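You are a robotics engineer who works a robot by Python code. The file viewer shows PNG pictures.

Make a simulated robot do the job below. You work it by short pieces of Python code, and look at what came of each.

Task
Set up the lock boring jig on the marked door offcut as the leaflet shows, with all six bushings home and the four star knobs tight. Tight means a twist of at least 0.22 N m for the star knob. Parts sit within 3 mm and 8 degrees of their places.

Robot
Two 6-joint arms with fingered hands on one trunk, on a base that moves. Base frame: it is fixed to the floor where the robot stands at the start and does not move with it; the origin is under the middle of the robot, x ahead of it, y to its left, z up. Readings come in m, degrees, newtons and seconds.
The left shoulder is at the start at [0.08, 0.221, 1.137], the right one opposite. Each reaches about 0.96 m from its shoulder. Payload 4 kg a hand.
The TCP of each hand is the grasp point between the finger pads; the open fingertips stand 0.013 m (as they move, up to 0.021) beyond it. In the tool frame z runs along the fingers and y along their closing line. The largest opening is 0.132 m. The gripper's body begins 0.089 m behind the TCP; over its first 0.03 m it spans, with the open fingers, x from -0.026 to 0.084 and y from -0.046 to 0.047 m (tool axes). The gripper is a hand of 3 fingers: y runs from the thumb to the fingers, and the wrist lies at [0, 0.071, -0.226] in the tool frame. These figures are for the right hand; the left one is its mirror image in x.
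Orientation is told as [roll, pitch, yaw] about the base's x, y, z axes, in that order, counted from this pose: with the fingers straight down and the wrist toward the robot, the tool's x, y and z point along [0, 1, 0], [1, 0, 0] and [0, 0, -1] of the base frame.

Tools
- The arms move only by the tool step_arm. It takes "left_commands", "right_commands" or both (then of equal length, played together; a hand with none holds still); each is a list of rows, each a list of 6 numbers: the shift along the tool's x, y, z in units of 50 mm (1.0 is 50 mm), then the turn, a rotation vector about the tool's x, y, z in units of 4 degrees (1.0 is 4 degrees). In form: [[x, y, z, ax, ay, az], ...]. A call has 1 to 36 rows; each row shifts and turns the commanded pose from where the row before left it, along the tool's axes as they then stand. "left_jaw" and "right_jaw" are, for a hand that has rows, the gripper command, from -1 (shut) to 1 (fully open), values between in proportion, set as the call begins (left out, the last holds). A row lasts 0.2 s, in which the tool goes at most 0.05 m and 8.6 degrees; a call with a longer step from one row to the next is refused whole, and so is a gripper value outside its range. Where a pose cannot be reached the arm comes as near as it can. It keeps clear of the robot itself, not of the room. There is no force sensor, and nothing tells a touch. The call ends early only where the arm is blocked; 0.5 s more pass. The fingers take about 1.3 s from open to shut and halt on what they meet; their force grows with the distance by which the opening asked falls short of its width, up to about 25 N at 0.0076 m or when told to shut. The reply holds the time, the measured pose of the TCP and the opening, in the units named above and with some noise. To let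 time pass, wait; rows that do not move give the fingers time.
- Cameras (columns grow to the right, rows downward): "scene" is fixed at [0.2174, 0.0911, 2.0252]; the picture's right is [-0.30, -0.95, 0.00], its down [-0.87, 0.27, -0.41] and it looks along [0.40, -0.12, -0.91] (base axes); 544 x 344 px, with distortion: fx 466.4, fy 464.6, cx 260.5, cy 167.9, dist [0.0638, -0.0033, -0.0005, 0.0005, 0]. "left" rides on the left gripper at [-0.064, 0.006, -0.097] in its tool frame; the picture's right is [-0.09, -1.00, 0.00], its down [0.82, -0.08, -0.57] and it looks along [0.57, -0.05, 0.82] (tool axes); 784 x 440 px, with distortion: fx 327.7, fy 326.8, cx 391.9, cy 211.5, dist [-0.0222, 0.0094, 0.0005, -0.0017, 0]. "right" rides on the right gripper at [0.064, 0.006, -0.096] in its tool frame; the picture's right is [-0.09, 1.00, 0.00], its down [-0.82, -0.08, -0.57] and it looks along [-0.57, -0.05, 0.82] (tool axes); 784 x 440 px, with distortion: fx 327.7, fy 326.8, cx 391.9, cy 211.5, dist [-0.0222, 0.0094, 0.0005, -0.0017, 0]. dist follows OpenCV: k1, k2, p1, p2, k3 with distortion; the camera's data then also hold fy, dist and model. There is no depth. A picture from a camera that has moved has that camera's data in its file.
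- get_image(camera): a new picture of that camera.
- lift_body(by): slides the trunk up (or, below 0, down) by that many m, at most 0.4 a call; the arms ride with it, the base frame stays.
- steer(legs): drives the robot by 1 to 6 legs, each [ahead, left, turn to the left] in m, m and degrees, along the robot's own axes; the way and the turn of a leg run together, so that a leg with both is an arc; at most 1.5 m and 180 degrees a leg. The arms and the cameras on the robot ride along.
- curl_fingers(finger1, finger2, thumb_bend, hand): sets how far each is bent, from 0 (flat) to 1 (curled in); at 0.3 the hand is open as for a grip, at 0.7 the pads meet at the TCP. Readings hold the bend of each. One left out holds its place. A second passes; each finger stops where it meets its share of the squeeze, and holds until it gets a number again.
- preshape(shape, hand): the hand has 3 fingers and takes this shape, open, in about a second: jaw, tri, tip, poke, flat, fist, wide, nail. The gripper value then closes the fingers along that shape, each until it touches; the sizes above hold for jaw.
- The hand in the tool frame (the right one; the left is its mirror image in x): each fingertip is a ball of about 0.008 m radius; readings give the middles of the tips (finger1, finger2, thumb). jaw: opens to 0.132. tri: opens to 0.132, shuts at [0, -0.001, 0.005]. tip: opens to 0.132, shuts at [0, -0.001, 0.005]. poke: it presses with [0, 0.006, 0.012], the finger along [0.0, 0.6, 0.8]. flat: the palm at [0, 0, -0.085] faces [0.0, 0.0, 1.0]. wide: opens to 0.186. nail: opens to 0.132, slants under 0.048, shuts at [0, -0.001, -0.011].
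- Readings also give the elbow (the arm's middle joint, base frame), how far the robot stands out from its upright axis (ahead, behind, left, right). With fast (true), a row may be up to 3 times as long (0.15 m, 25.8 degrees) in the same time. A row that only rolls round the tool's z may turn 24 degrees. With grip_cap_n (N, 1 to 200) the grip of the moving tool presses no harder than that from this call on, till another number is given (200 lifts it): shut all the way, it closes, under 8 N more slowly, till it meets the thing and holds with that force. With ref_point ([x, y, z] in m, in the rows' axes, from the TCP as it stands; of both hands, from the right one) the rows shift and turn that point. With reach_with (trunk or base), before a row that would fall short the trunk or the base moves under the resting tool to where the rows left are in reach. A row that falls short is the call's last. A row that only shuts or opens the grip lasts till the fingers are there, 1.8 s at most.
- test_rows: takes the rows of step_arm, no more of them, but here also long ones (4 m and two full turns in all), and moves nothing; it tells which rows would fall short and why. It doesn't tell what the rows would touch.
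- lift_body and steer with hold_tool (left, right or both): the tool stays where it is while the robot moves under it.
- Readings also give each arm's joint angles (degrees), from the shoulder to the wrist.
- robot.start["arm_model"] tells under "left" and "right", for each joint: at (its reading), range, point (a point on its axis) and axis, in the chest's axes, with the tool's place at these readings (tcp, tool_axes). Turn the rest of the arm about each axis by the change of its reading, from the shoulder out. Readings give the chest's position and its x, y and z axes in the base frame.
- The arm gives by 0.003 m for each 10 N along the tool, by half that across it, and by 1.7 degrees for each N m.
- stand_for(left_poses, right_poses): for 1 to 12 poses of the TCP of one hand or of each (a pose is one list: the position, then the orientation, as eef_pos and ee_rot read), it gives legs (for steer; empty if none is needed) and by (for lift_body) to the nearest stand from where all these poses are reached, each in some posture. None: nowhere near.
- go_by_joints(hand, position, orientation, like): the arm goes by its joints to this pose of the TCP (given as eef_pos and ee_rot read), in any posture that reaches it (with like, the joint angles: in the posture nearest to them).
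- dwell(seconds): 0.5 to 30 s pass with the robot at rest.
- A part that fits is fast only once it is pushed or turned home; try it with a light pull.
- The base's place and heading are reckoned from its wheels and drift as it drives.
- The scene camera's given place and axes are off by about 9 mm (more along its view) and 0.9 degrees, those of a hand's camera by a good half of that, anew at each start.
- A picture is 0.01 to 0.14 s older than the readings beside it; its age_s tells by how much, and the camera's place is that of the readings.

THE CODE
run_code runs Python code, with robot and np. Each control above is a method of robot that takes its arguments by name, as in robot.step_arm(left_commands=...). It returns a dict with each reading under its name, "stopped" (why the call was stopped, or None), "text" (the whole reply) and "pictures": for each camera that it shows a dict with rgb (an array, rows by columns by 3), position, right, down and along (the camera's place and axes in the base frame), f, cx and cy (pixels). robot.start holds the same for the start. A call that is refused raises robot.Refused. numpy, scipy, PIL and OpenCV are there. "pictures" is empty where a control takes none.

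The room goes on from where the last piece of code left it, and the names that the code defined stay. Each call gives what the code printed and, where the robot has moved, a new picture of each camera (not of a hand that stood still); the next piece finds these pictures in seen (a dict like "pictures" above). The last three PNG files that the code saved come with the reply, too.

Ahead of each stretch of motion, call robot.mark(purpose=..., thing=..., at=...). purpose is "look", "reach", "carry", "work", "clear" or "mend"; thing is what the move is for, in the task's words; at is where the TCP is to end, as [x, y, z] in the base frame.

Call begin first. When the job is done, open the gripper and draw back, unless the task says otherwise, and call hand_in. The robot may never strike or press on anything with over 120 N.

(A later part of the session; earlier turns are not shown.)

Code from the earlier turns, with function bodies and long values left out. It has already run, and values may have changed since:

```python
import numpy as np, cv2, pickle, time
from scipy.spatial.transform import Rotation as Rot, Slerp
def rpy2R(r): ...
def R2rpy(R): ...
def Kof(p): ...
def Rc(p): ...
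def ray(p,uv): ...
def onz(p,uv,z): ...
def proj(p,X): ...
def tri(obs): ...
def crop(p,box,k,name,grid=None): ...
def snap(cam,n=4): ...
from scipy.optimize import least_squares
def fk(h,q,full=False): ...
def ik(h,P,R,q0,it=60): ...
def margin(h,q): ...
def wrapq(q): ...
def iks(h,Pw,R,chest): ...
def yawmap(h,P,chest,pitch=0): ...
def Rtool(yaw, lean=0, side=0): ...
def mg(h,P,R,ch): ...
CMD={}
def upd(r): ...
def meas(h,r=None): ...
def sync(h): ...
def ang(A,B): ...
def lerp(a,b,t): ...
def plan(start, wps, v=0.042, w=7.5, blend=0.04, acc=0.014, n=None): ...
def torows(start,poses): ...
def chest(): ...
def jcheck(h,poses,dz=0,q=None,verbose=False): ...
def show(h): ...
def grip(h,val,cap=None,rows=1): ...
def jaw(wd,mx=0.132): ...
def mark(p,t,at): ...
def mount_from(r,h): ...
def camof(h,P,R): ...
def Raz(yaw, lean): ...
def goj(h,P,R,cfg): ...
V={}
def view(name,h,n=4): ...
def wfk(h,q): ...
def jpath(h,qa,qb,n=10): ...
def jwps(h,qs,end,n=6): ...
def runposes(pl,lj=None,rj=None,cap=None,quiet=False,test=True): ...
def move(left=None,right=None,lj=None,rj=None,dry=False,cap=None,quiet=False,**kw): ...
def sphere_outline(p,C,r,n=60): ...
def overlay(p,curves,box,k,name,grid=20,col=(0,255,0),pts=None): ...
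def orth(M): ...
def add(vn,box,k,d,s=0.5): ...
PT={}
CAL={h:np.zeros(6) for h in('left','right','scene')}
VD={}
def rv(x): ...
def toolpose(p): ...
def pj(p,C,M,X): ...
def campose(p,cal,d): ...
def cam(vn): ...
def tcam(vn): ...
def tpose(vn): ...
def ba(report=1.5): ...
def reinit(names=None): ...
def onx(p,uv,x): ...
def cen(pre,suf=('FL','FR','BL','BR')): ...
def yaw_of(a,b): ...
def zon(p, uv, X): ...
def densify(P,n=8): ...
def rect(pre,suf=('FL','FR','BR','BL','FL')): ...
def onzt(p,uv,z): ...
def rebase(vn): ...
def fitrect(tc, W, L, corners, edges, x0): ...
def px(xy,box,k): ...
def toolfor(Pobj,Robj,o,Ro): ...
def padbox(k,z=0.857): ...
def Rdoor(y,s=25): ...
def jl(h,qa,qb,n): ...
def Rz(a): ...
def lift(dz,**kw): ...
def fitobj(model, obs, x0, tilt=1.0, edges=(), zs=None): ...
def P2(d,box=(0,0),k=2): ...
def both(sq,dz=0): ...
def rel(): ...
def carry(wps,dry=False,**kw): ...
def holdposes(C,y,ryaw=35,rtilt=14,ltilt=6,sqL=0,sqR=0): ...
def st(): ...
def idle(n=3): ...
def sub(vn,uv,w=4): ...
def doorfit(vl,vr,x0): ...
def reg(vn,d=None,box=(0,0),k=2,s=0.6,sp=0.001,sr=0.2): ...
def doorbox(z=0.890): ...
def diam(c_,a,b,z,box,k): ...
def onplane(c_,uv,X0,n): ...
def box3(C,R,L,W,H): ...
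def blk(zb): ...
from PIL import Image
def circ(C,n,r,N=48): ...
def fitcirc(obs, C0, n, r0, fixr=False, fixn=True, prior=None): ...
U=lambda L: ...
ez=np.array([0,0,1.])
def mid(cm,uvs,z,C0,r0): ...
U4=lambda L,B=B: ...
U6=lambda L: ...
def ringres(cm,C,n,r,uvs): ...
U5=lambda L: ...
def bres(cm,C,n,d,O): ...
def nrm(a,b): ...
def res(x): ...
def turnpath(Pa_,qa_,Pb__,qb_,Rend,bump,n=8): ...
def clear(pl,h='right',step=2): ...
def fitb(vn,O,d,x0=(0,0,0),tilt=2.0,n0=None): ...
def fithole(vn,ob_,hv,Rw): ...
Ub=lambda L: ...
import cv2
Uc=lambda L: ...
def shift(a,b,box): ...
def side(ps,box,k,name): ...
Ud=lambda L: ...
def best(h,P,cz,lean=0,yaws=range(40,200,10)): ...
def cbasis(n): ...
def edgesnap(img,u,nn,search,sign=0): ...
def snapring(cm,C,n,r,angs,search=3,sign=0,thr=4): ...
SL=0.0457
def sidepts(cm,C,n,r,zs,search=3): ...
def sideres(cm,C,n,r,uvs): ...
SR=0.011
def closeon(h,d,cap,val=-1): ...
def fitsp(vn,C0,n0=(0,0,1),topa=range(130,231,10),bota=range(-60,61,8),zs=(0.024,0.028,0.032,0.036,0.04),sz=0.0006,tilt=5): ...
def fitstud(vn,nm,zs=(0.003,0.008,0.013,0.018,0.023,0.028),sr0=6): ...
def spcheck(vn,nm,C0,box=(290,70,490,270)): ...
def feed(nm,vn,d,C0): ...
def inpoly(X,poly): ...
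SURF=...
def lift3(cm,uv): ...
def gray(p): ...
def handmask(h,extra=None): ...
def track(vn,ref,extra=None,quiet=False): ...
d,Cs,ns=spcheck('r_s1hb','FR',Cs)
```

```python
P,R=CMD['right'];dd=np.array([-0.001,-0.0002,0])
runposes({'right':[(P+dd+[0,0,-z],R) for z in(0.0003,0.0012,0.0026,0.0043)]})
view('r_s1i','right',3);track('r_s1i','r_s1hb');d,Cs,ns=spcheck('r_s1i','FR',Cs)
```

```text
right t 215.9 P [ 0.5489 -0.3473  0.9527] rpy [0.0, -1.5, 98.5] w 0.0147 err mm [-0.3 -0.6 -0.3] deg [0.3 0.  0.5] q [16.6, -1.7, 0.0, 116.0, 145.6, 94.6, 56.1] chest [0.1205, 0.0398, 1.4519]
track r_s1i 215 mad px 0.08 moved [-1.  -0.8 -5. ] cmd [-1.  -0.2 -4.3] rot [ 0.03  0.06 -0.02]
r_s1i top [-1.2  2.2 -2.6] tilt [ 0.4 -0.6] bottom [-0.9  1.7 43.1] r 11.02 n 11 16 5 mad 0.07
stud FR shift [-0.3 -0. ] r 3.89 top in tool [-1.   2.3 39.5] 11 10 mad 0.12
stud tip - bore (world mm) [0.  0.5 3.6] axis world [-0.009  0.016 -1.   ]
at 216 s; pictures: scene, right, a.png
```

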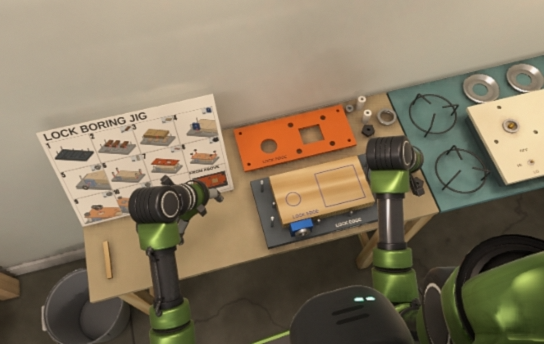

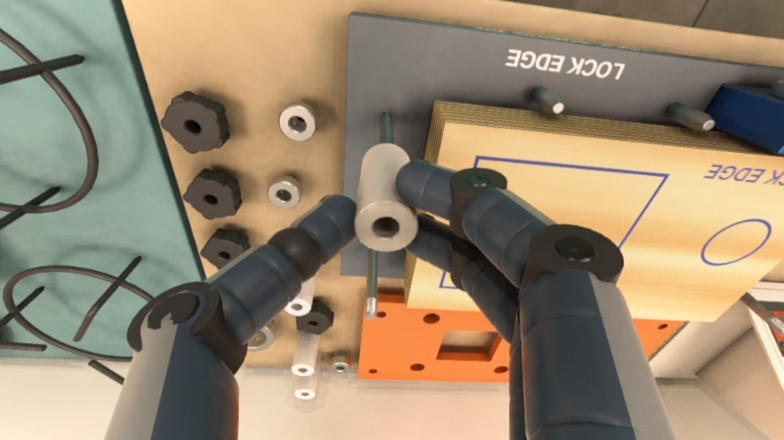

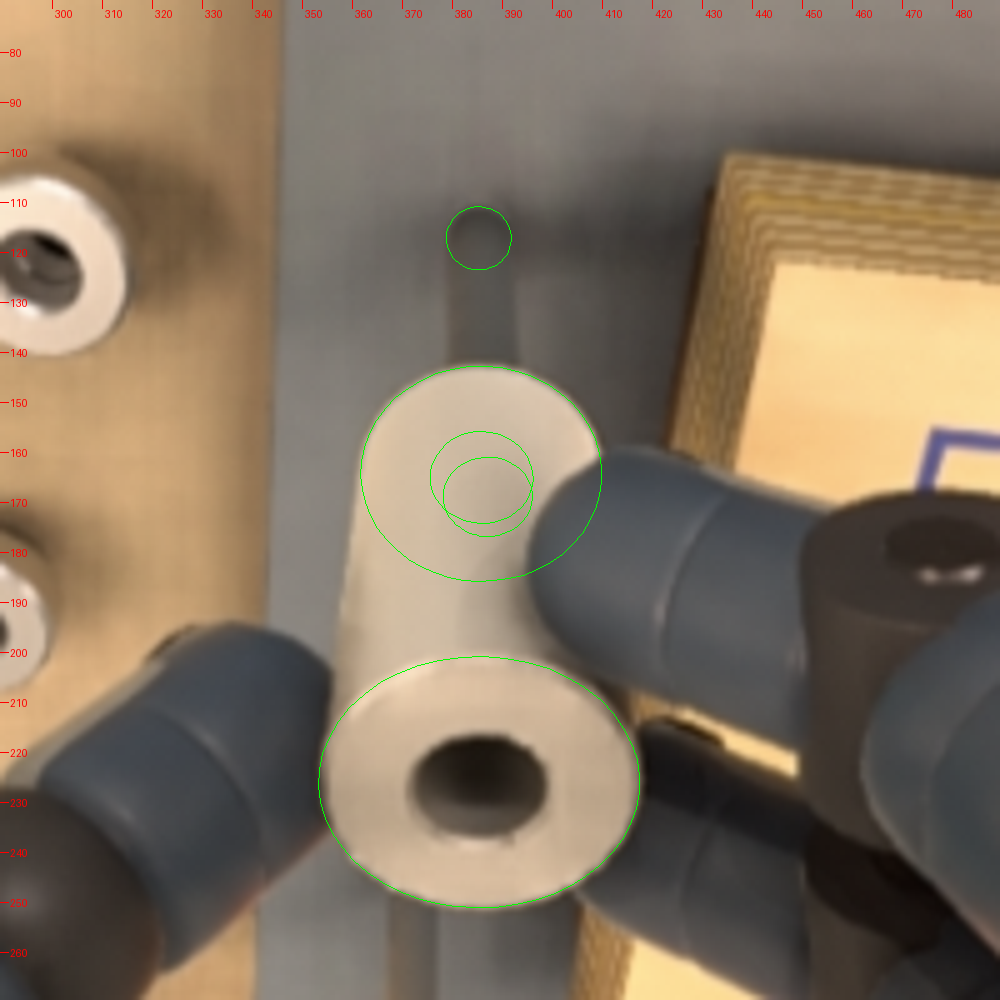

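```python
def slide_off(vn,ztar=0.9075,dxy=(0,0),op=0.042):
    P,R=CMD['right'];dz=tpose(vn)[0][2]-ztar
    move(right=[(P+[dxy[0],dxy[1],-dz],R,0.015)],quiet=True)
    mark('clear','spacer',CMD['right'][0]);grip('right',jaw(op),200)
slide_off('r_s1i',dxy=(-0.0004,0.0009))
view('r_s1r','right',2)
P,R=CMD['right']
Rg=Rtool(95);Pg=PT['sp2']-0.0028*Rg[:,1]+[0,0,-0.002]
wp=[(P+[0,0,0.035],R),(Pg+[-0.02,0,0.08],Rg),(Pg+[0,0,0.03],Rg),(Pg,Rg,0.02)]
mark('reach','spacer',Pg)
move(right=wp,blend=0.025)
p=view('r_s2','right',3)
Tp,TR=tpose('r_s2');C0=TR.T@(PT['sp2']-Tp);Cs,ns=fitsp('r_s2',C0,topa=range(100,261,10))
overlay(tcam('r_s2'),[circ(Cs,ns,SR),circ(Cs+SL*ns,ns,SR)],(290,110,490,290),4,'a.png',10)
Image.fromarray(V['r_s1r']['rgb']).save('b.png')
```

```text
grip right 0.0422 [0.58, 0.57, 0.57] [[0.0121, 0.0286, 0.005], [-0.0123, 0.0292, 0.0048], [-0.0001, -0.0298, 0.0041]]
right t 220.8 P [ 0.7029 -0.4125  0.8648] rpy [0.2, -0.1, 95.3] w 0.0425 err mm [-0.8  0.6 -0.6] deg [0.1 0.2 0.3] q [17.9, 22.5, 0.0, 69.4, 142.7, 76.8, 70.6] chest [0.1202, 0.0383, 1.4506]
r_s2 top [-1.3  1.6 -2.4] tilt [0.7 0.1] bottom [-0.7  1.7 43.3] r 10.95 n 17 16 10 mad 0.16
at 221 s; pictures: scene, right, a.png, b.png
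```

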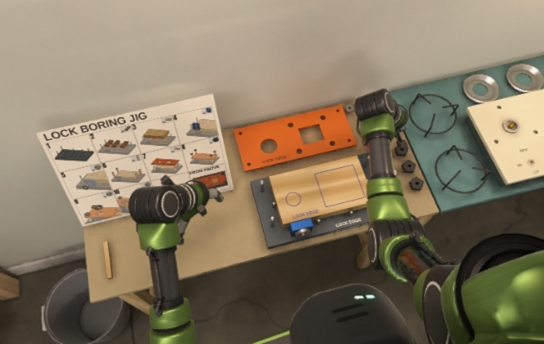

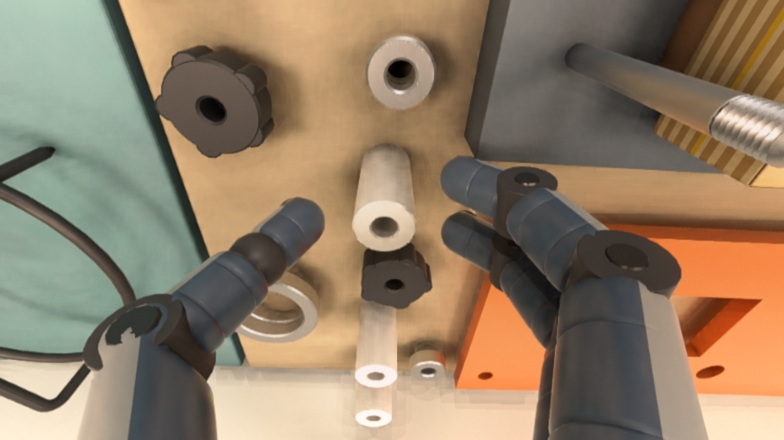

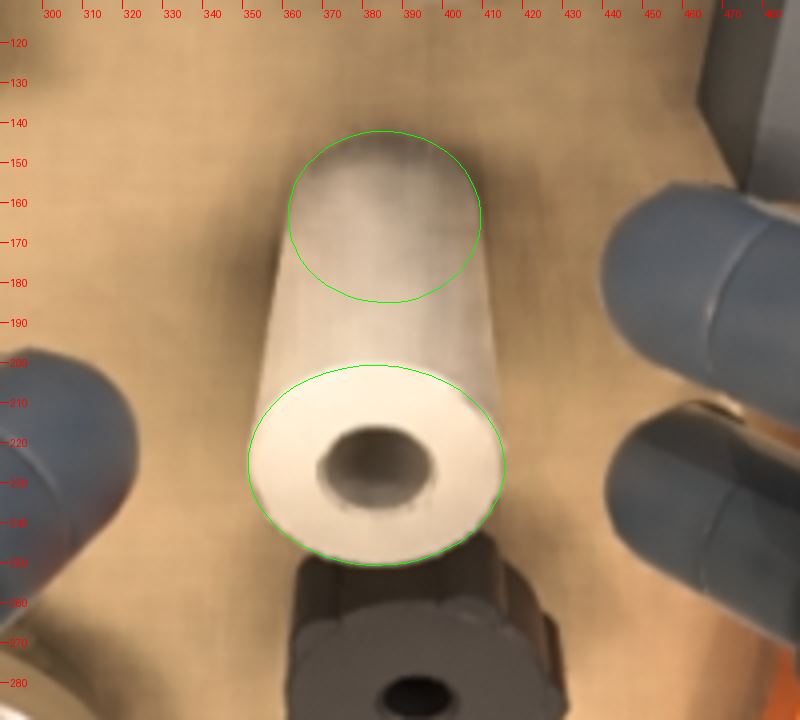

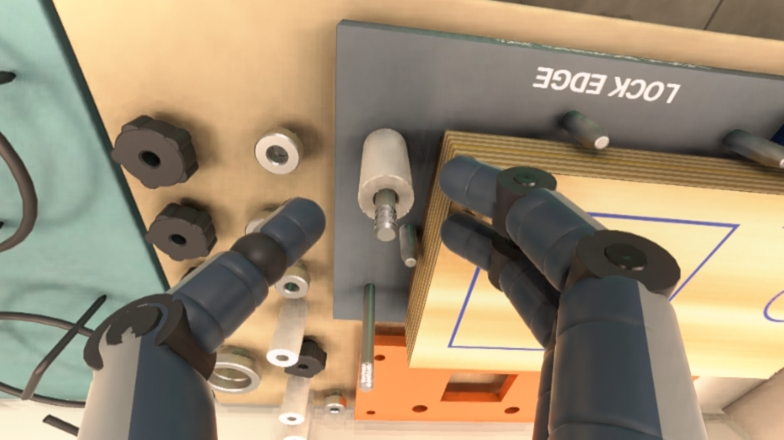

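```python
closeon('right',[0,-0.0005,0],8)
P,R=CMD['right']
ob_t=np.array([-0.001,0.0017,0.0433])
Rq=Rtool(98)
Pq=PT['stBR']+[0,0,0.0045]-Rq@ob_t
wp=[(P+[0,0,0.02],R,0.02),(P+[-0.002,0.003,0.10],R),(Pq+[0.003,-0.004,0.016],Rq),(Pq,Rq,0.01)]
mark('carry','spacer',Pq)
move(right=wp,blend=0.025)
p=view('r_s2h','right',3);track('r_s2h','r_s1h')
d,Cs,ns=spcheck('r_s2h','BR',np.array([-0.001,0.002,-0.0024]))
```

```text
grip right 0.0137 [0.67, 0.66, 0.65] [[0.0118, 0.0122, 0.005], [-0.0123, 0.0153, 0.0043], [0.0005, -0.0164, 0.0044]]
right t 225.4 P [ 0.6502 -0.3497  0.9599] rpy [0.1, 0.0, 98.0] w 0.0145 err mm [-2.1  1.1 -0.7] deg [-0.   0.1 -0. ] q [12.6, 12.9, 0.0, 99.2, 142.9, 94.5, 60.4] chest [0.1198, 0.0386, 1.4506]
track r_s2h 24 mad px 0.3 moved [101.   -5.8  -1.3] cmd [103.2  -5.6  -1. ] rot [-1.38 -0.06 -0.47]
r_s2h top [-1.9  2.2 -2.4] tilt [ 0.2 -1.6] bottom [-1.8  1.  43.3] r 10.99 n 11 16 5 mad 0.07
stud BR shift [ 0.5 -0.5] r 3.9 top in tool [-3.5  0.8 48.3] 11 10 mad 0.06
stud tip - bore (world mm) [ 1.8  0.1 -5. ] axis world [-0.001 -0.026 -1.   ]
at 225 s; pictures: scene, right, a.png
```

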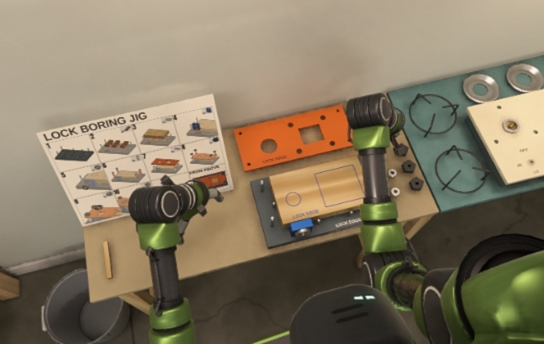

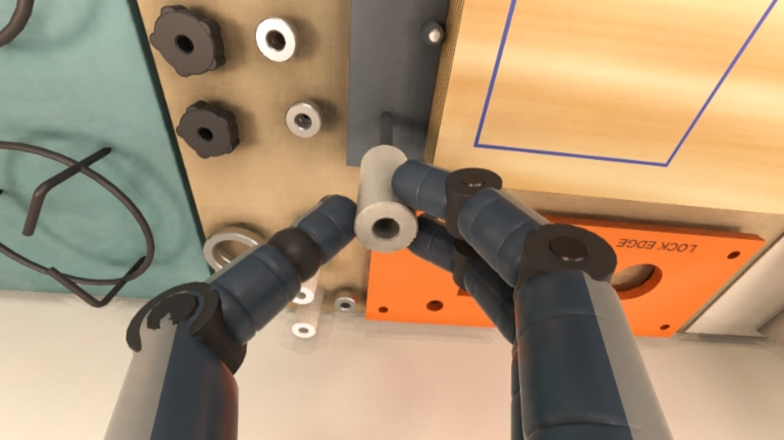

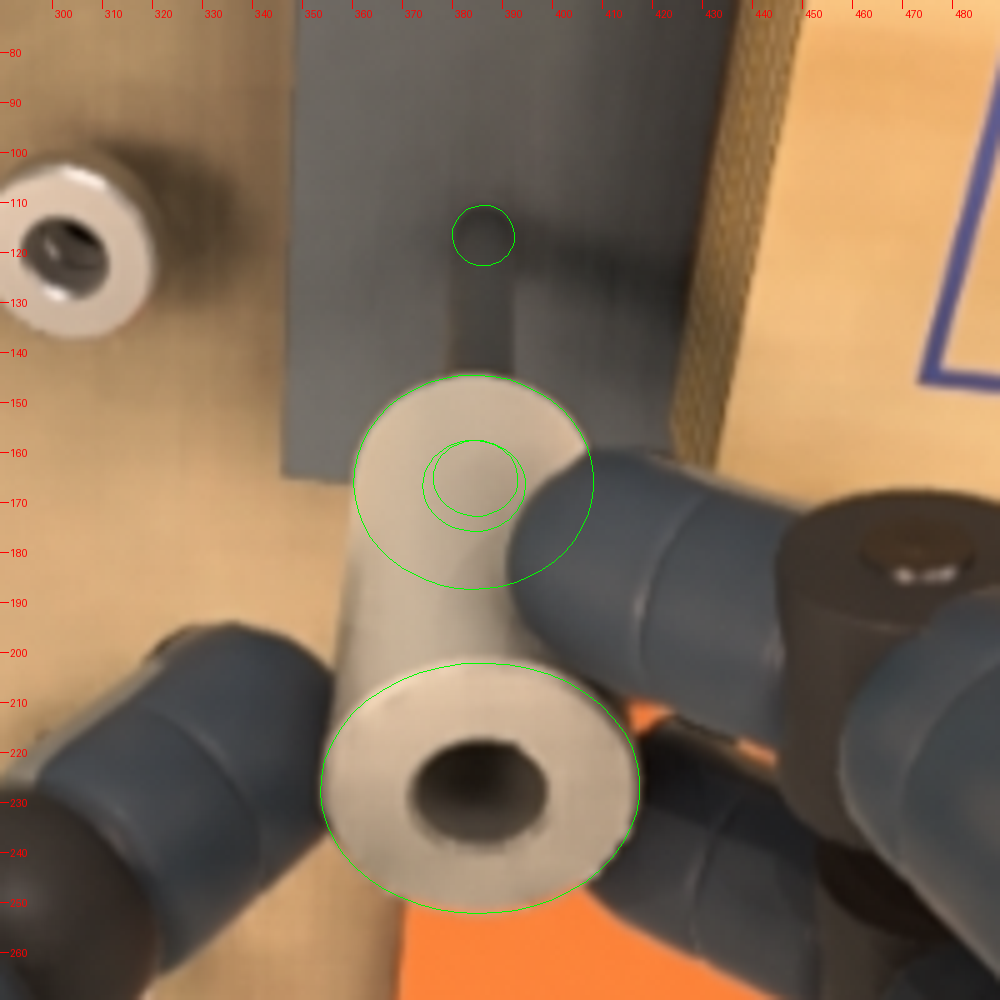

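```python
def feed(nm,vn,d,C0,tol=0.0014):
    P,R=CMD['right'];zz=min(d[2]+0.0024,0)
    runposes({'right':[(P+d*[1,1,0]+[0,0,zz*0.5],R),(P+d*[1,1,0]+[0,0,zz],R)]},quiet=True)
    view(vn+'b','right',3);track(vn+'b',vn)
    d,C,n=spcheck(vn+'b',nm,C0)
    if np.linalg.norm(d[:2])>tol: return d,C,n,vn+'b'
    P,R=CMD['right'];dd=d*[1,1,0]*(np.linalg.norm(d[:2])>0.0003);T_=-d[2]+0.003
    runposes({'right':[(P+dd+[0,0,-z*T_],R) for z in(0.08,0.3,0.62,1)]},quiet=True)
    view(vn+'c','right',3);track(vn+'c',vn+'b');d,C,n=spcheck(vn+'c',nm,C);return d,C,n,vn+'c'
d,Cs,ns,vl=feed('BR','r_s2h',d,Cs)
```

```text
track r_s2hb 103 mad px 0.05 moved [ 2.6  0.3 -2.2] cmd [ 1.8  0.1 -2.6] rot [0.07 0.05 0.03]
r_s2hb top [-1.9  2.3 -2.4] tilt [ 0.1 -1.7] bottom [-1.8  0.9 43.3] r 11.0 n 11 16 5 mad 0.08
stud BR shift [ 0.5 -0.4] r 3.89 top in tool [-1.   0.8 46.1] 11 10 mad 0.12
stud tip - bore (world mm) [-0.8 -0.3 -2.8] axis world [-0.001 -0.027 -1.   ]
track r_s2hc 106 mad px 0.07 moved [-0.7 -0.3 -6.7] cmd [-0.8 -0.3 -5.8] rot [ 0.06 -0.08  0.01]
r_s2hc top [-2.   2.2 -2.4] tilt [ 0.3 -1.6] bottom [-1.8  0.9 43.3] r 10.99 n 11 16 5 mad 0.07
stud BR shift [ 0.7 -0.4] r 3.87 top in tool [-1.5  0.9 39.4] 11 9 mad 0.14
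stud tip - bore (world mm) [-0.3 -0.1  3.9] axis world [-0.002 -0.024 -1.   ]
at 227 s; pictures: scene, right, a.png
```

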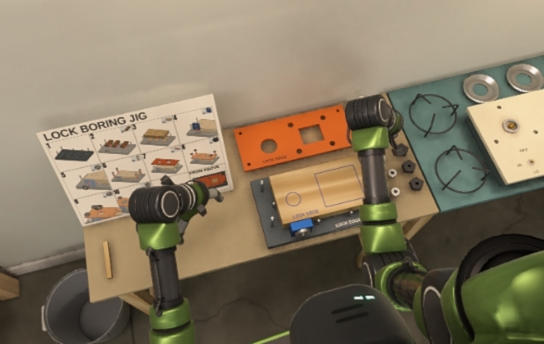

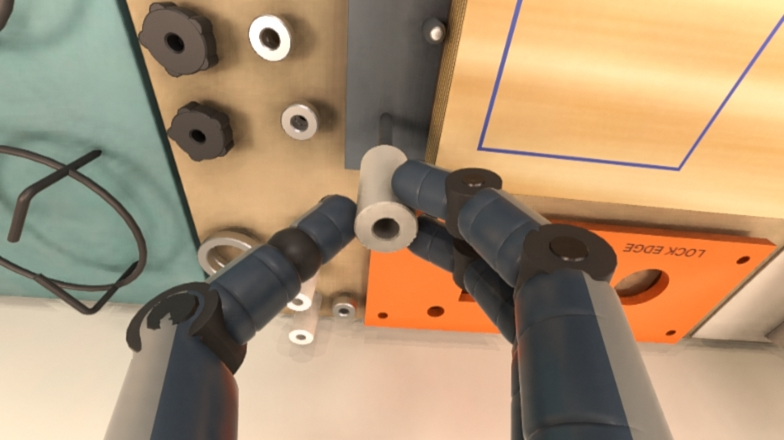

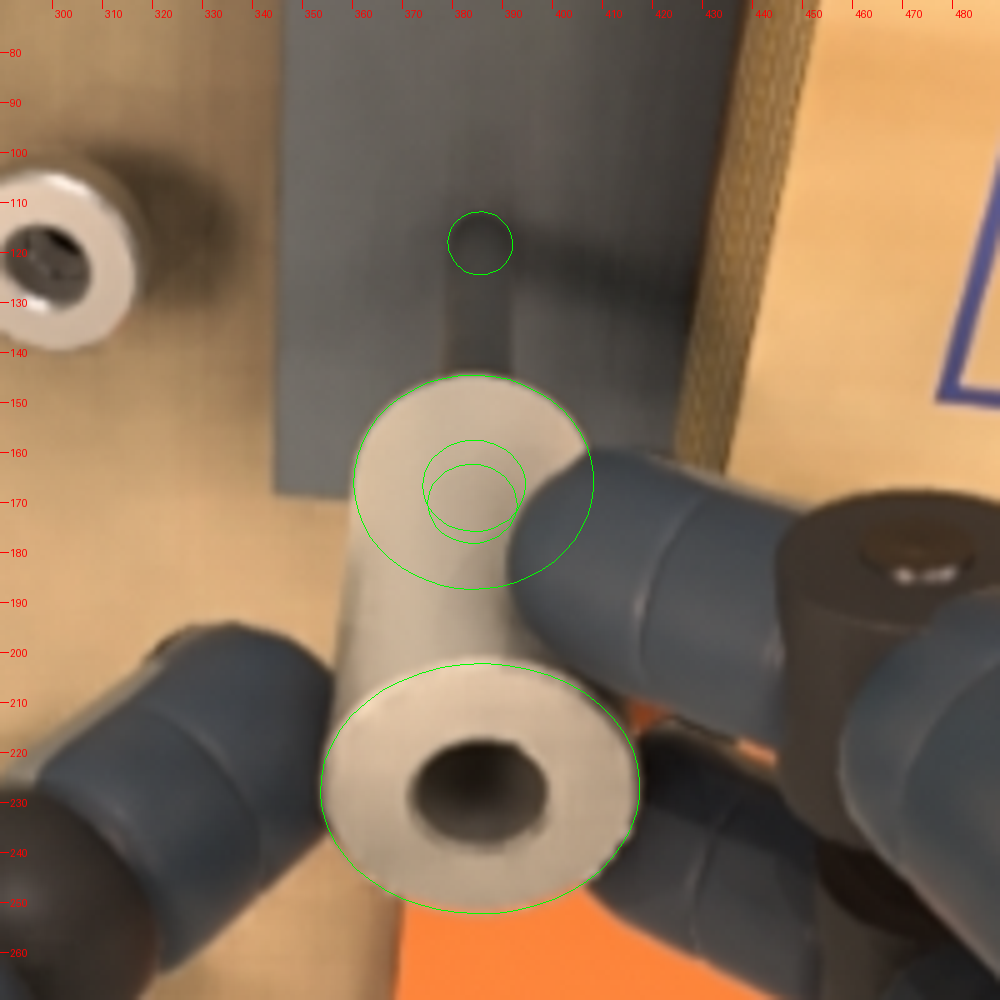

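```python
slide_off(vl,dxy=(-0.0003,-0.001))
view('r_s2r','right',2)
P,R=CMD['right']
Rg=Rtool(102);Pg=PT['sp3']-0.0022*Rg[:,1]+[0,0,-0.002]
mark('reach','spacer',Pg)
move(right=[(P+[0,0,0.04],R),(Pg+[0,0,0.095],Rg)],blend=0.025)
lift(-0.07)
move(right=[(Pg,Rg,0.015)])
p=view('r_s3','right',3)
Tp,TR=tpose('r_s3');C0=TR.T@(PT['sp3']-Tp);Cs,ns=fitsp('r_s3',C0,topa=range(100,261,10));print(C0)
overlay(tcam('r_s3'),[circ(Cs,ns,SR),circ(Cs+SL*ns,ns,SR)],(290,110,490,290),4,'a.png',10)
Image.fromarray(V['r_s2r']['rgb']).save('b.png')
```

```text
grip right 0.0421 [0.57, 0.58, 0.57] [[0.0121, 0.0294, 0.0057], [-0.0126, 0.0284, 0.0052], [-0.0001, -0.0301, 0.0044]]
right t 231.8 P [ 0.8006 -0.4165  0.9609] rpy [-0.1, -0.1, 102.5] w 0.0427 err mm [-0.9  1.9  0.4] deg [ 0.1 -0.1  0.5] q [15.9, 38.6, 0.0, 59.2, 144.9, 78.4, 63.0] chest [0.1205, 0.0383, 1.4506]
left t 233.3 P [0.601  0.1309 0.9092] rpy [0.1, 0.2, 117.7] w 0.1216 err mm [1.  0.9 1.2] deg [-0.2 -0.  -0.3] q [-10.0, 2.5, 0.0, 115.9, 30.7, -90.8, 136.0] chest [0.121, 0.0385, 1.3796]
right t 233.3 P [ 0.8008 -0.4158  0.8918] rpy [-0.2, -0.1, 102.5] w 0.0427 err mm [-0.7  2.6  2.3] deg [ 0.1 -0.2  0.5] q [15.9, 38.6, 0.0, 59.4, 144.9, 78.5, 63.0] chest [0.121, 0.0385, 1.3796]
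right t 234.4 P [ 0.7996 -0.4164  0.868 ] rpy [-0.1, -0.1, 102.5] w 0.0427 err mm [-1.9  2.   2.5] deg [ 0.1 -0.1  0.5] q [15.9, 38.5, 0.0, 55.5, 144.3, 75.3, 65.3] chest [0.121, 0.0385, 1.3796]
r_s3 top [-1.1 -0.   1.4] tilt [0.4 0.2] bottom [-0.8  0.1 47.1] r 10.92 n 17 16 10 mad 0.13
[-0.0014  0.0001  0.0013]
at 234 s; pictures: scene, right, left, a.png, b.png
```

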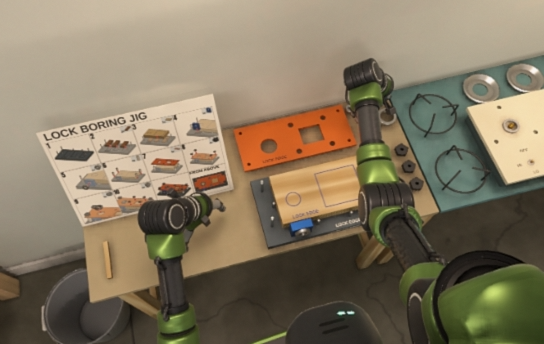

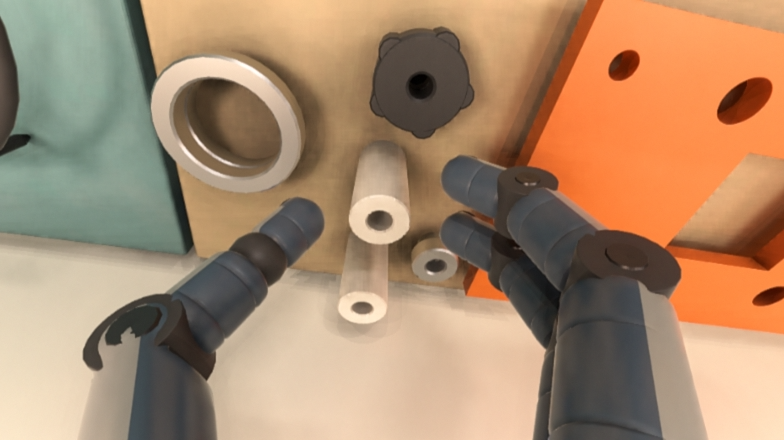

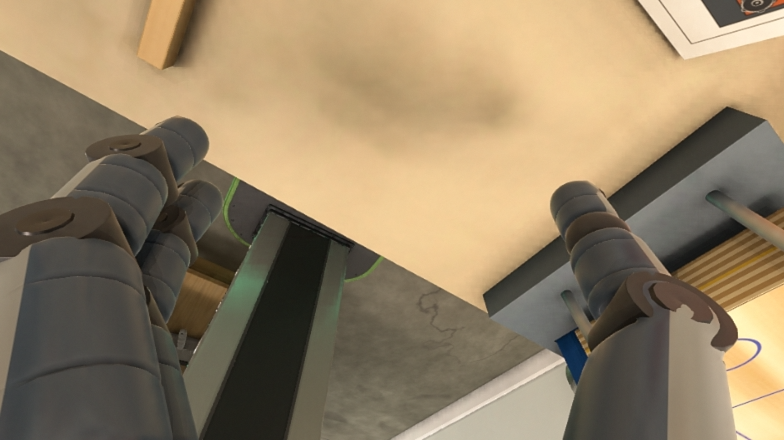

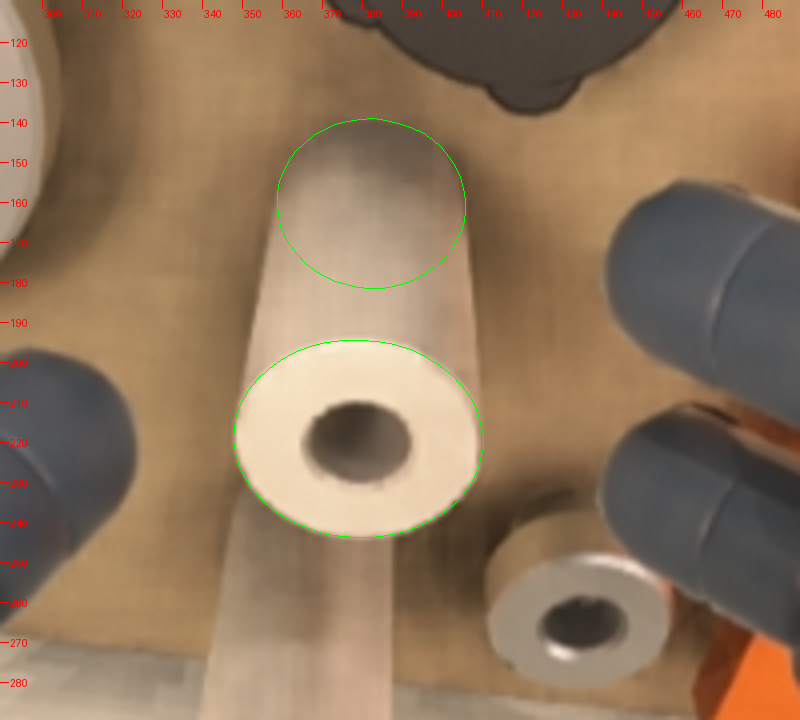

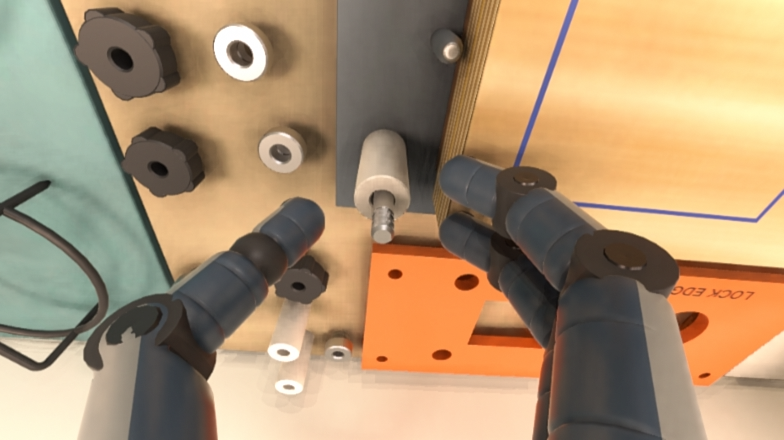

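```python
reg('r_s3',{'kn4':(421.5,86),'sp4':(362.5,308),'bu4':(435,265),'cFR':(623.5,65),'sFR':(745,101),'sp3':(378.5,220)},k=1,s=0.8)
cm=cam('r_s3');print('bench back edge',[np.ravel(onz(cm,np.array(u,float),0.8216)).round(3) for u in [(197,257),(330,273),(463,292)]])
P,R=CMD['right']
move(right=[(P+R@np.array([0,-0.0018,0.0034]),R)],quiet=True)
grip('right',-1,8)
P,R=CMD['right']
ob_t=np.array([-0.0012,0.0013,0.0433])
Rq=Rtool(150)
Pq=PT['stFL']+[0,0,0.0045]-Rq@ob_t
wp=[(P+[0,0,0.02],R,0.02),(P+[-0.01,0.005,0.115],R),(Pq+[0.006,-0.01,0.02],Rq),(Pq,Rq,0.01)]
move(right=wp,blend=0.03,dry=True)
```

```text
reg r_s3 [0.8 0.3 0.1] [-0.07 -0.1  -0.19] {'kn4': [-0.7, -1.3], 'sp3': [1.1, 0.1]}
bench back edge [array([ 0.875, -0.516,  0.822]), array([ 0.879, -0.44 ,  0.822]), array([ 0.886, -0.356,  0.822])]
grip right 0.0128 [0.66, 0.66, 0.66] [[0.0122, 0.0141, 0.0054], [-0.0116, 0.0153, 0.0044], [-0.0008, -0.0142, 0.0042]]
right rows 17 margin,step,q (np.float64(11.3), np.float64(9.9), array([-29.3,   3.4,   0. , 124.2, 145.5, 102. ,  44. ]))
every row is in reach
right fingertips at the last pose, as now bent (base frame): [[0.547, -0.048, 0.959], [0.558, -0.027, 0.959], [0.577, -0.052, 0.96]]
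at 238 s; pictures: scene, right
```

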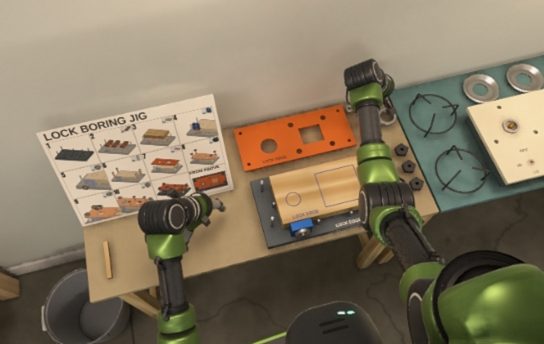

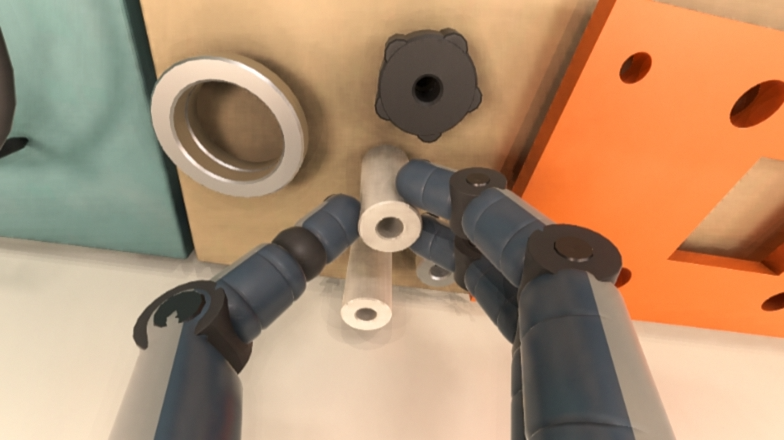

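```python
mark('carry','spacer',Pq)
move(right=wp,blend=0.03)
p=view('r_s3h','right',3)
Image.fromarray(p['rgb']).resize((1568,880),Image.LANCZOS).save('b.png')
d,Cs,ns=spcheck('r_s3h','FL',np.array([-0.001,0.003,-0.0022]))
```

```text
right t 242.4 P [ 0.5647 -0.0447  0.9642] rpy [0.0, 0.0, 150.2] w 0.0127 err mm [-3.4  0.5  3.4] deg [0.  0.  0.2] q [-29.4, 3.1, 0.0, 125.6, 145.5, 102.7, 43.5] chest [0.1204, 0.0399, 1.3795]
r_s3h top [-2.1  3.7 -2.2] tilt [ 0.3 -3. ] bottom [-1.8  1.3 43.4] r 11.0 n 11 16 5 mad 0.1
stud FL shift [ 0.3 -0.4] r 3.83 top in tool [-1.4 -1.1 51.7] 11 12 mad 0.12
stud tip - bore (world mm) [ 1.9 -1.5 -8.2] axis world [ 0.042 -0.03  -0.999]
at 242 s; pictures: scene, right, b.png, a.png
```

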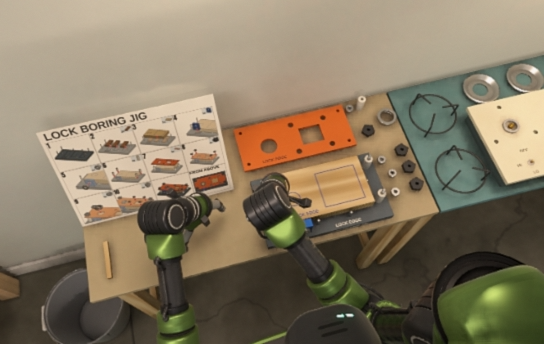

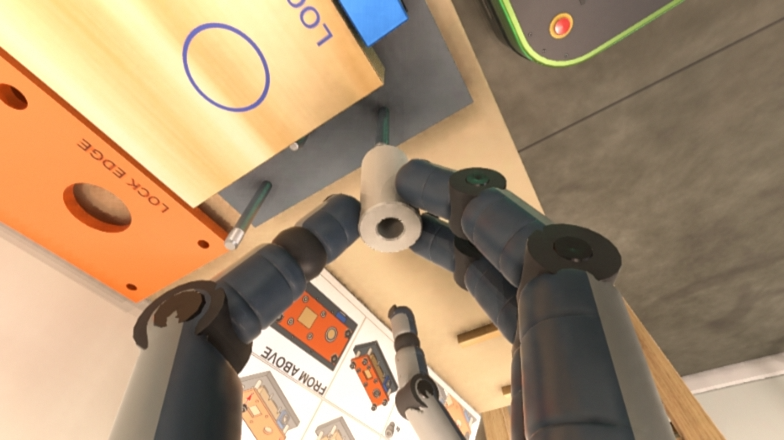

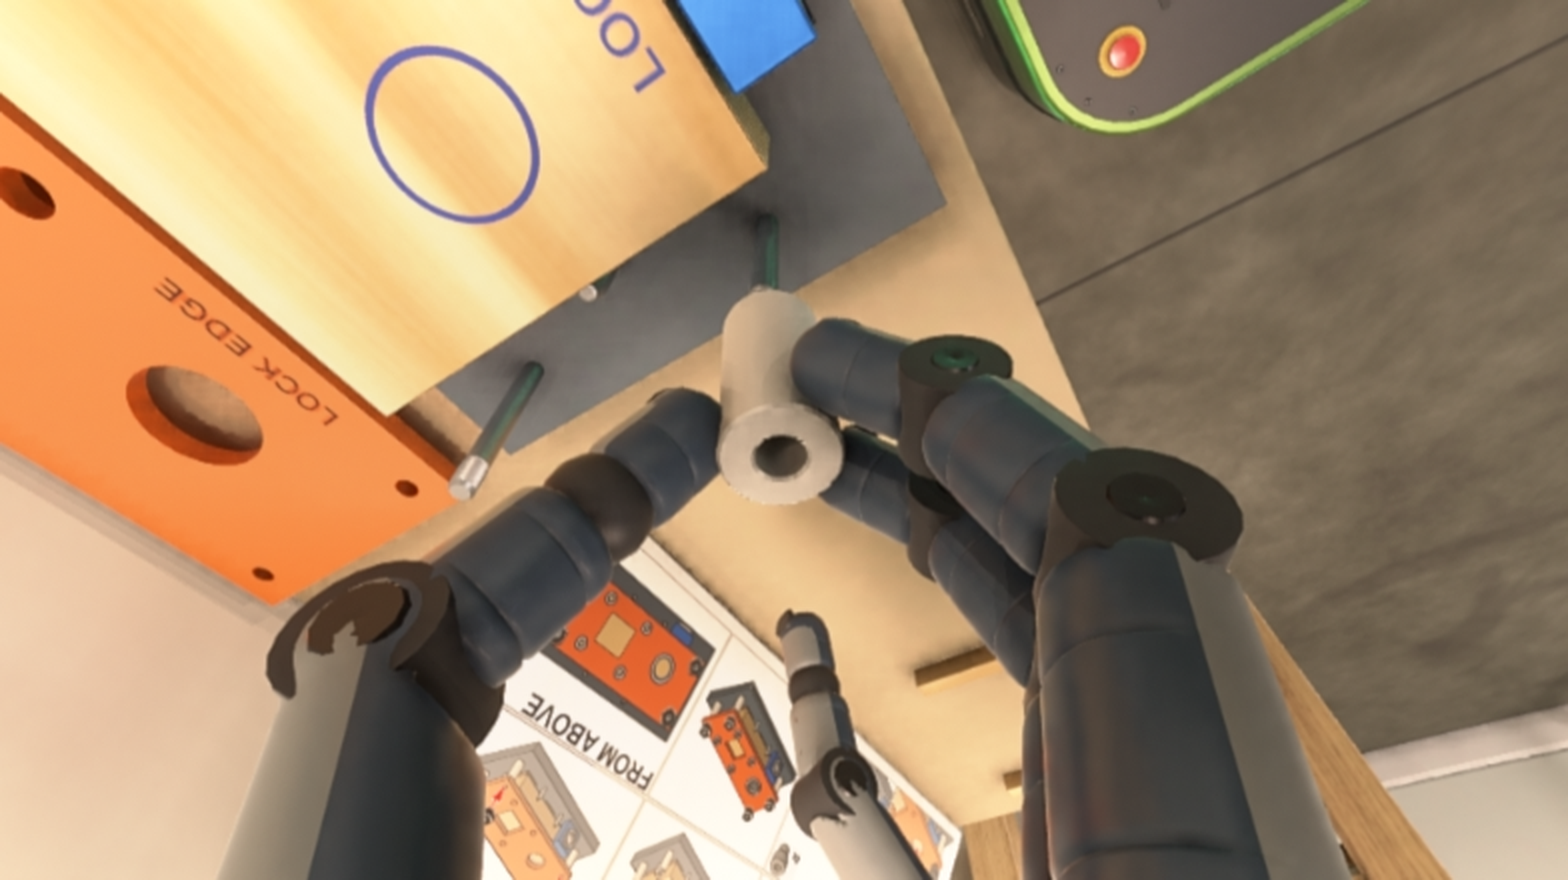

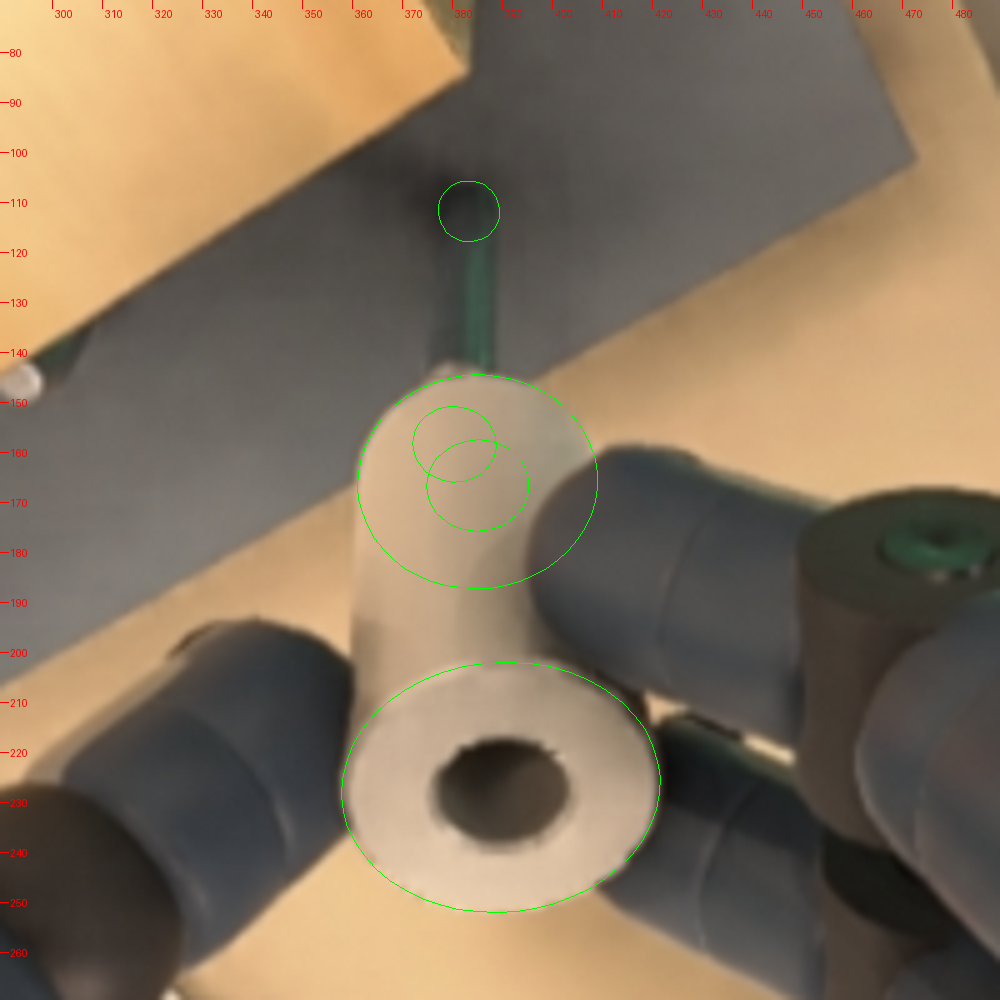

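```python
reg('r_s3h',{'bFL':(946,203),'stBL':(461,491),'pinL':(588,292),'bBL':(509,453),'cFL':(407,488),'cBL':(263,574),'sFL':(22,194)},s=0.7)
d,Cs,ns=spcheck('r_s3h','FL',Cs)
def upright(n_t,R):
    a=R@n_t;w_=np.cross(a,-ez);return rv(w_/max(np.linalg.norm(w_),1e-9)*np.arcsin(np.linalg.norm(w_)))
def feed(nm,vn,d,C0,n0,tol=0.0014):
    P,R=CMD['right'];zz=min(d[2]+0.0026,0);bt=C0+SL*n0;Q=upright(n0,tpose(vn)[1])
    if np.degrees(np.linalg.norm(Rot.from_matrix(Q).as_rotvec()))<1.2: Q=np.eye(3)
    R1=Q@R;P1=P+R@bt-R1@bt+d*[1,1,0]
    runposes({'right':[(P1+[0,0,zz*0.4],R1),(P1+[0,0,zz*0.8],R1),(P1+[0,0,zz],R1)]},quiet=True)
    view(vn+'b','right',3);track(vn+'b',vn)
    d,C,n=spcheck(vn+'b',nm,C0)
    if np.linalg.norm(d[:2])>tol: return d,C,n,vn+'b'
    P,R=CMD['right'];dd=d*[1,1,0]*(np.linalg.norm(d[:2])>0.0003);T_=-d[2]+0.003
    runposes({'right':[(P+dd+[0,0,-z*T_],R) for z in(0.08,0.3,0.62,1)]},quiet=True)
    view(vn+'c','right',3);track(vn+'c',vn+'b');d,C,n=spcheck(vn+'c',nm,C);return d,C,n,vn+'c'
d,Cs,ns,vl=feed('FL','r_s3h',d,Cs,ns)
```

```text
reg r_s3h [-0.1  0.2  0.5] [ 0.05 -0.07 -0.04] {'bBL': [1.0, 1.1]}
r_s3h top [-2.1  3.7 -2.2] tilt [ 0.3 -3. ] bottom [-1.8  1.3 43.4] r 11.0 n 11 16 5 mad 0.11
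stud FL shift [-0.1 -0.6] r 3.75 top in tool [-1.6 -1.  52.2] 11 12 mad 0.13
stud tip - bore (world mm) [ 1.9 -1.3 -8.7] axis world [ 0.043 -0.029 -0.999]
track r_s3hb 123 mad px 0.52 moved [ 3.6 -2.7 -7.6] cmd [ 3.8 -2.6 -6.3] rot [ 1.59  2.29 -0.05]
r_s3hb top [-1.8  3.9 -2.3] tilt [-0.  -3.3] bottom [-1.9  1.2 43.3] r 11.01 n 11 16 5 mad 0.07
stud FL shift [-0.2 -0.4] r 3.9 top in tool [-2.2  1.1 44.6] 11 12 mad 0.14
stud tip - bore (world mm) [ 0.3  0.2 -1.3] axis world [ 0.012  0.001 -1.   ]
track r_s3hc 135 mad px 0.14 moved [ 0.1  0.7 -4.5] cmd [ 0.3  0.2 -4.3] rot [-0.2   0.01  0.03]
r_s3hc top [-1.7  3.  -2.5] tilt [ 0.2 -1.5] bottom [-1.6  1.8 43.2] r 11.03 n 11 16 5 mad 0.08
stud FL shift [ 0.2 -0.5] r 3.84 top in tool [-1.3  1.2 40.2] 11 12 mad 0.18
stud tip - bore (world mm) [ 0.4 -0.7  3. ] axis world [-0.017  0.01  -1.   ]
at 244 s; pictures: scene, right, a.png
```

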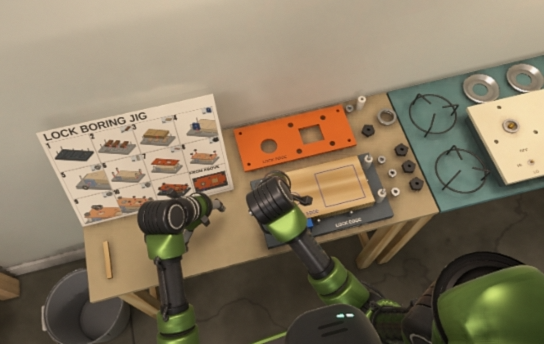

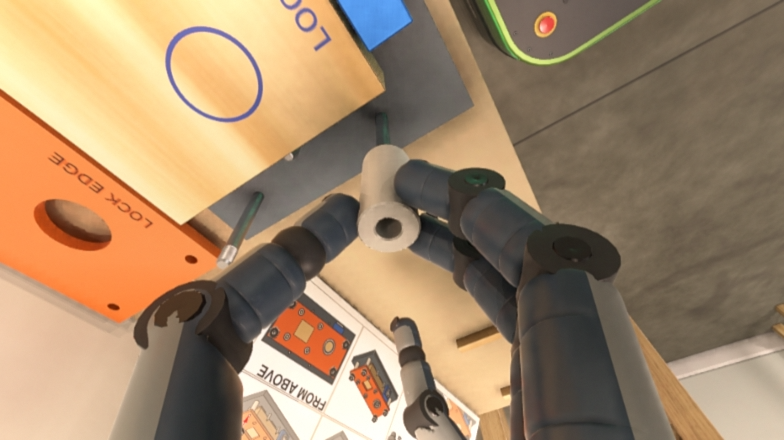

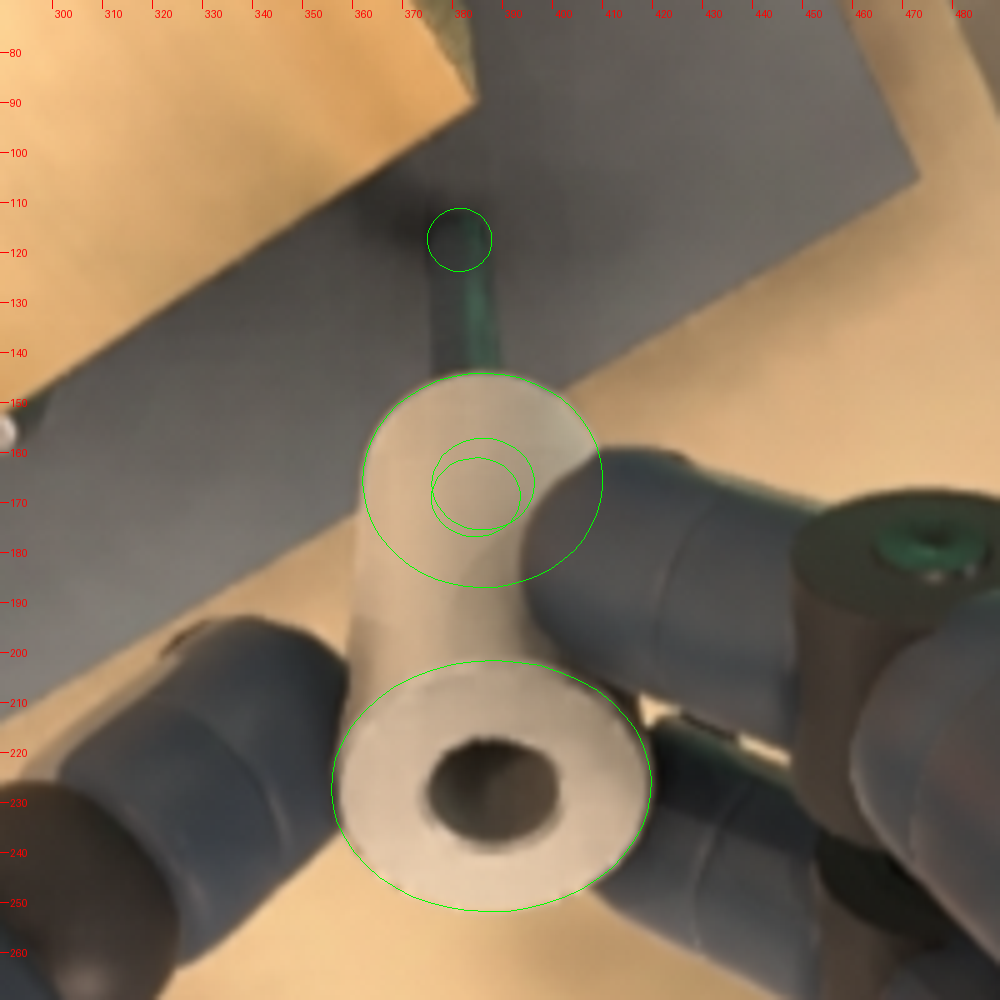

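```python
P,R=CMD['right']
move(right=[(P+[0.0001,-0.0004,-0.008],R,0.005)],quiet=True)
view('r_s3d','right',2);track('r_s3d',vl);C2,n2=fitsp('r_s3d',Cs,sz=0.002)
if abs(C2[2]-Cs[2])<0.0015:
    slide_off('r_s3d',dxy=(-0.0005,0.0003));view('r_s3r','right',2);Image.fromarray(V['r_s3r']['rgb']).save('b.png')
# plan the far spacer
for yw,ln in [(90,10),(95,10),(100,10),(100,8),(90,15),(100,12)]:
    Rg=Rz(yw-90)@Rtool(90,ln);Pg=PT['sp4']+[0,0,-0.002]-0.0022*Rg[:,1]
    pts=np.array([[-0.028,-0.07,-0.05],[-0.028,0.07,-0.05],[-0.028,-0.047,-0.09],[-0.02,-0.03,0.013],[-0.05,0.071,-0.226],[-0.04,0,-0.15]])@Rg.T+Pg
    print(yw,ln,mg('right',Pg,Rg,chest()[0]),pts[:,0].round(3),[mg('right',PT['stBL']+[0,0,0.048],Rz(y2-90)@Rtool(90,ln),chest()[0])[0][0] for y2 in(120,130,140,150)])
```

```text
track r_s3d 123 mad px 0.17 moved [-0.4 -0.4 -8. ] cmd [ 0.1 -0.4 -8. ] rot [-0.29  0.08  0.04]
r_s3d top [-1.7  3.1 -2.5] tilt [-0.8 -1.9] bottom [-2.3  1.6 43.2] r 11.0 n 11 16 5 mad 0.06
grip right 0.04 [0.57, 0.58, 0.58] [[0.0123, 0.03, 0.0059], [-0.0121, 0.0285, 0.0056], [0.0, -0.0306, 0.0057]]
90 10 ([22, 37], [[15, 46, 40, 141, 69, 87], [15, 46, 40, -39, -70, -93]]) [0.869 0.869 0.862 0.872 0.86  0.863] [11, 16, 13, 7]
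95 10 ([21, 40], [[16, 45, 42, 143, 67, 81], [16, 45, 42, -37, -67, -99]]) [0.875 0.863 0.866 0.875 0.854 0.864] [11, 16, 13, 7]
100 10 ([18, 42], [[16, 44, 44, 145, 65, 76], [16, 44, 44, -35, -65, -104]]) [0.881 0.857 0.87  0.877 0.848 0.864] [11, 16, 13, 7]
100 8 ([19, 38], [[16, 46, 41, 144, 65, 76], [16, 46, 41, -36, -65, -104]]) [0.883 0.859 0.874 0.877 0.856 0.869] [9, 14, 14, 8]
90 15 ([21, 46], [[16, 41, 48, 142, 68, 87], [16, 41, 48, -37, -68, -93]]) [0.864 0.864 0.854 0.873 0.84  0.85 ] [14, 17, 10, 3]
100 12 ([18, 45], [[17, 42, 48, 146, 64, 76], [17, 42, 48, -34, -64, -104]]) [0.879 0.855 0.867 0.878 0.84  0.858] [12, 17, 12, 5]
at 248 s; pictures: scene, right, b.png
```

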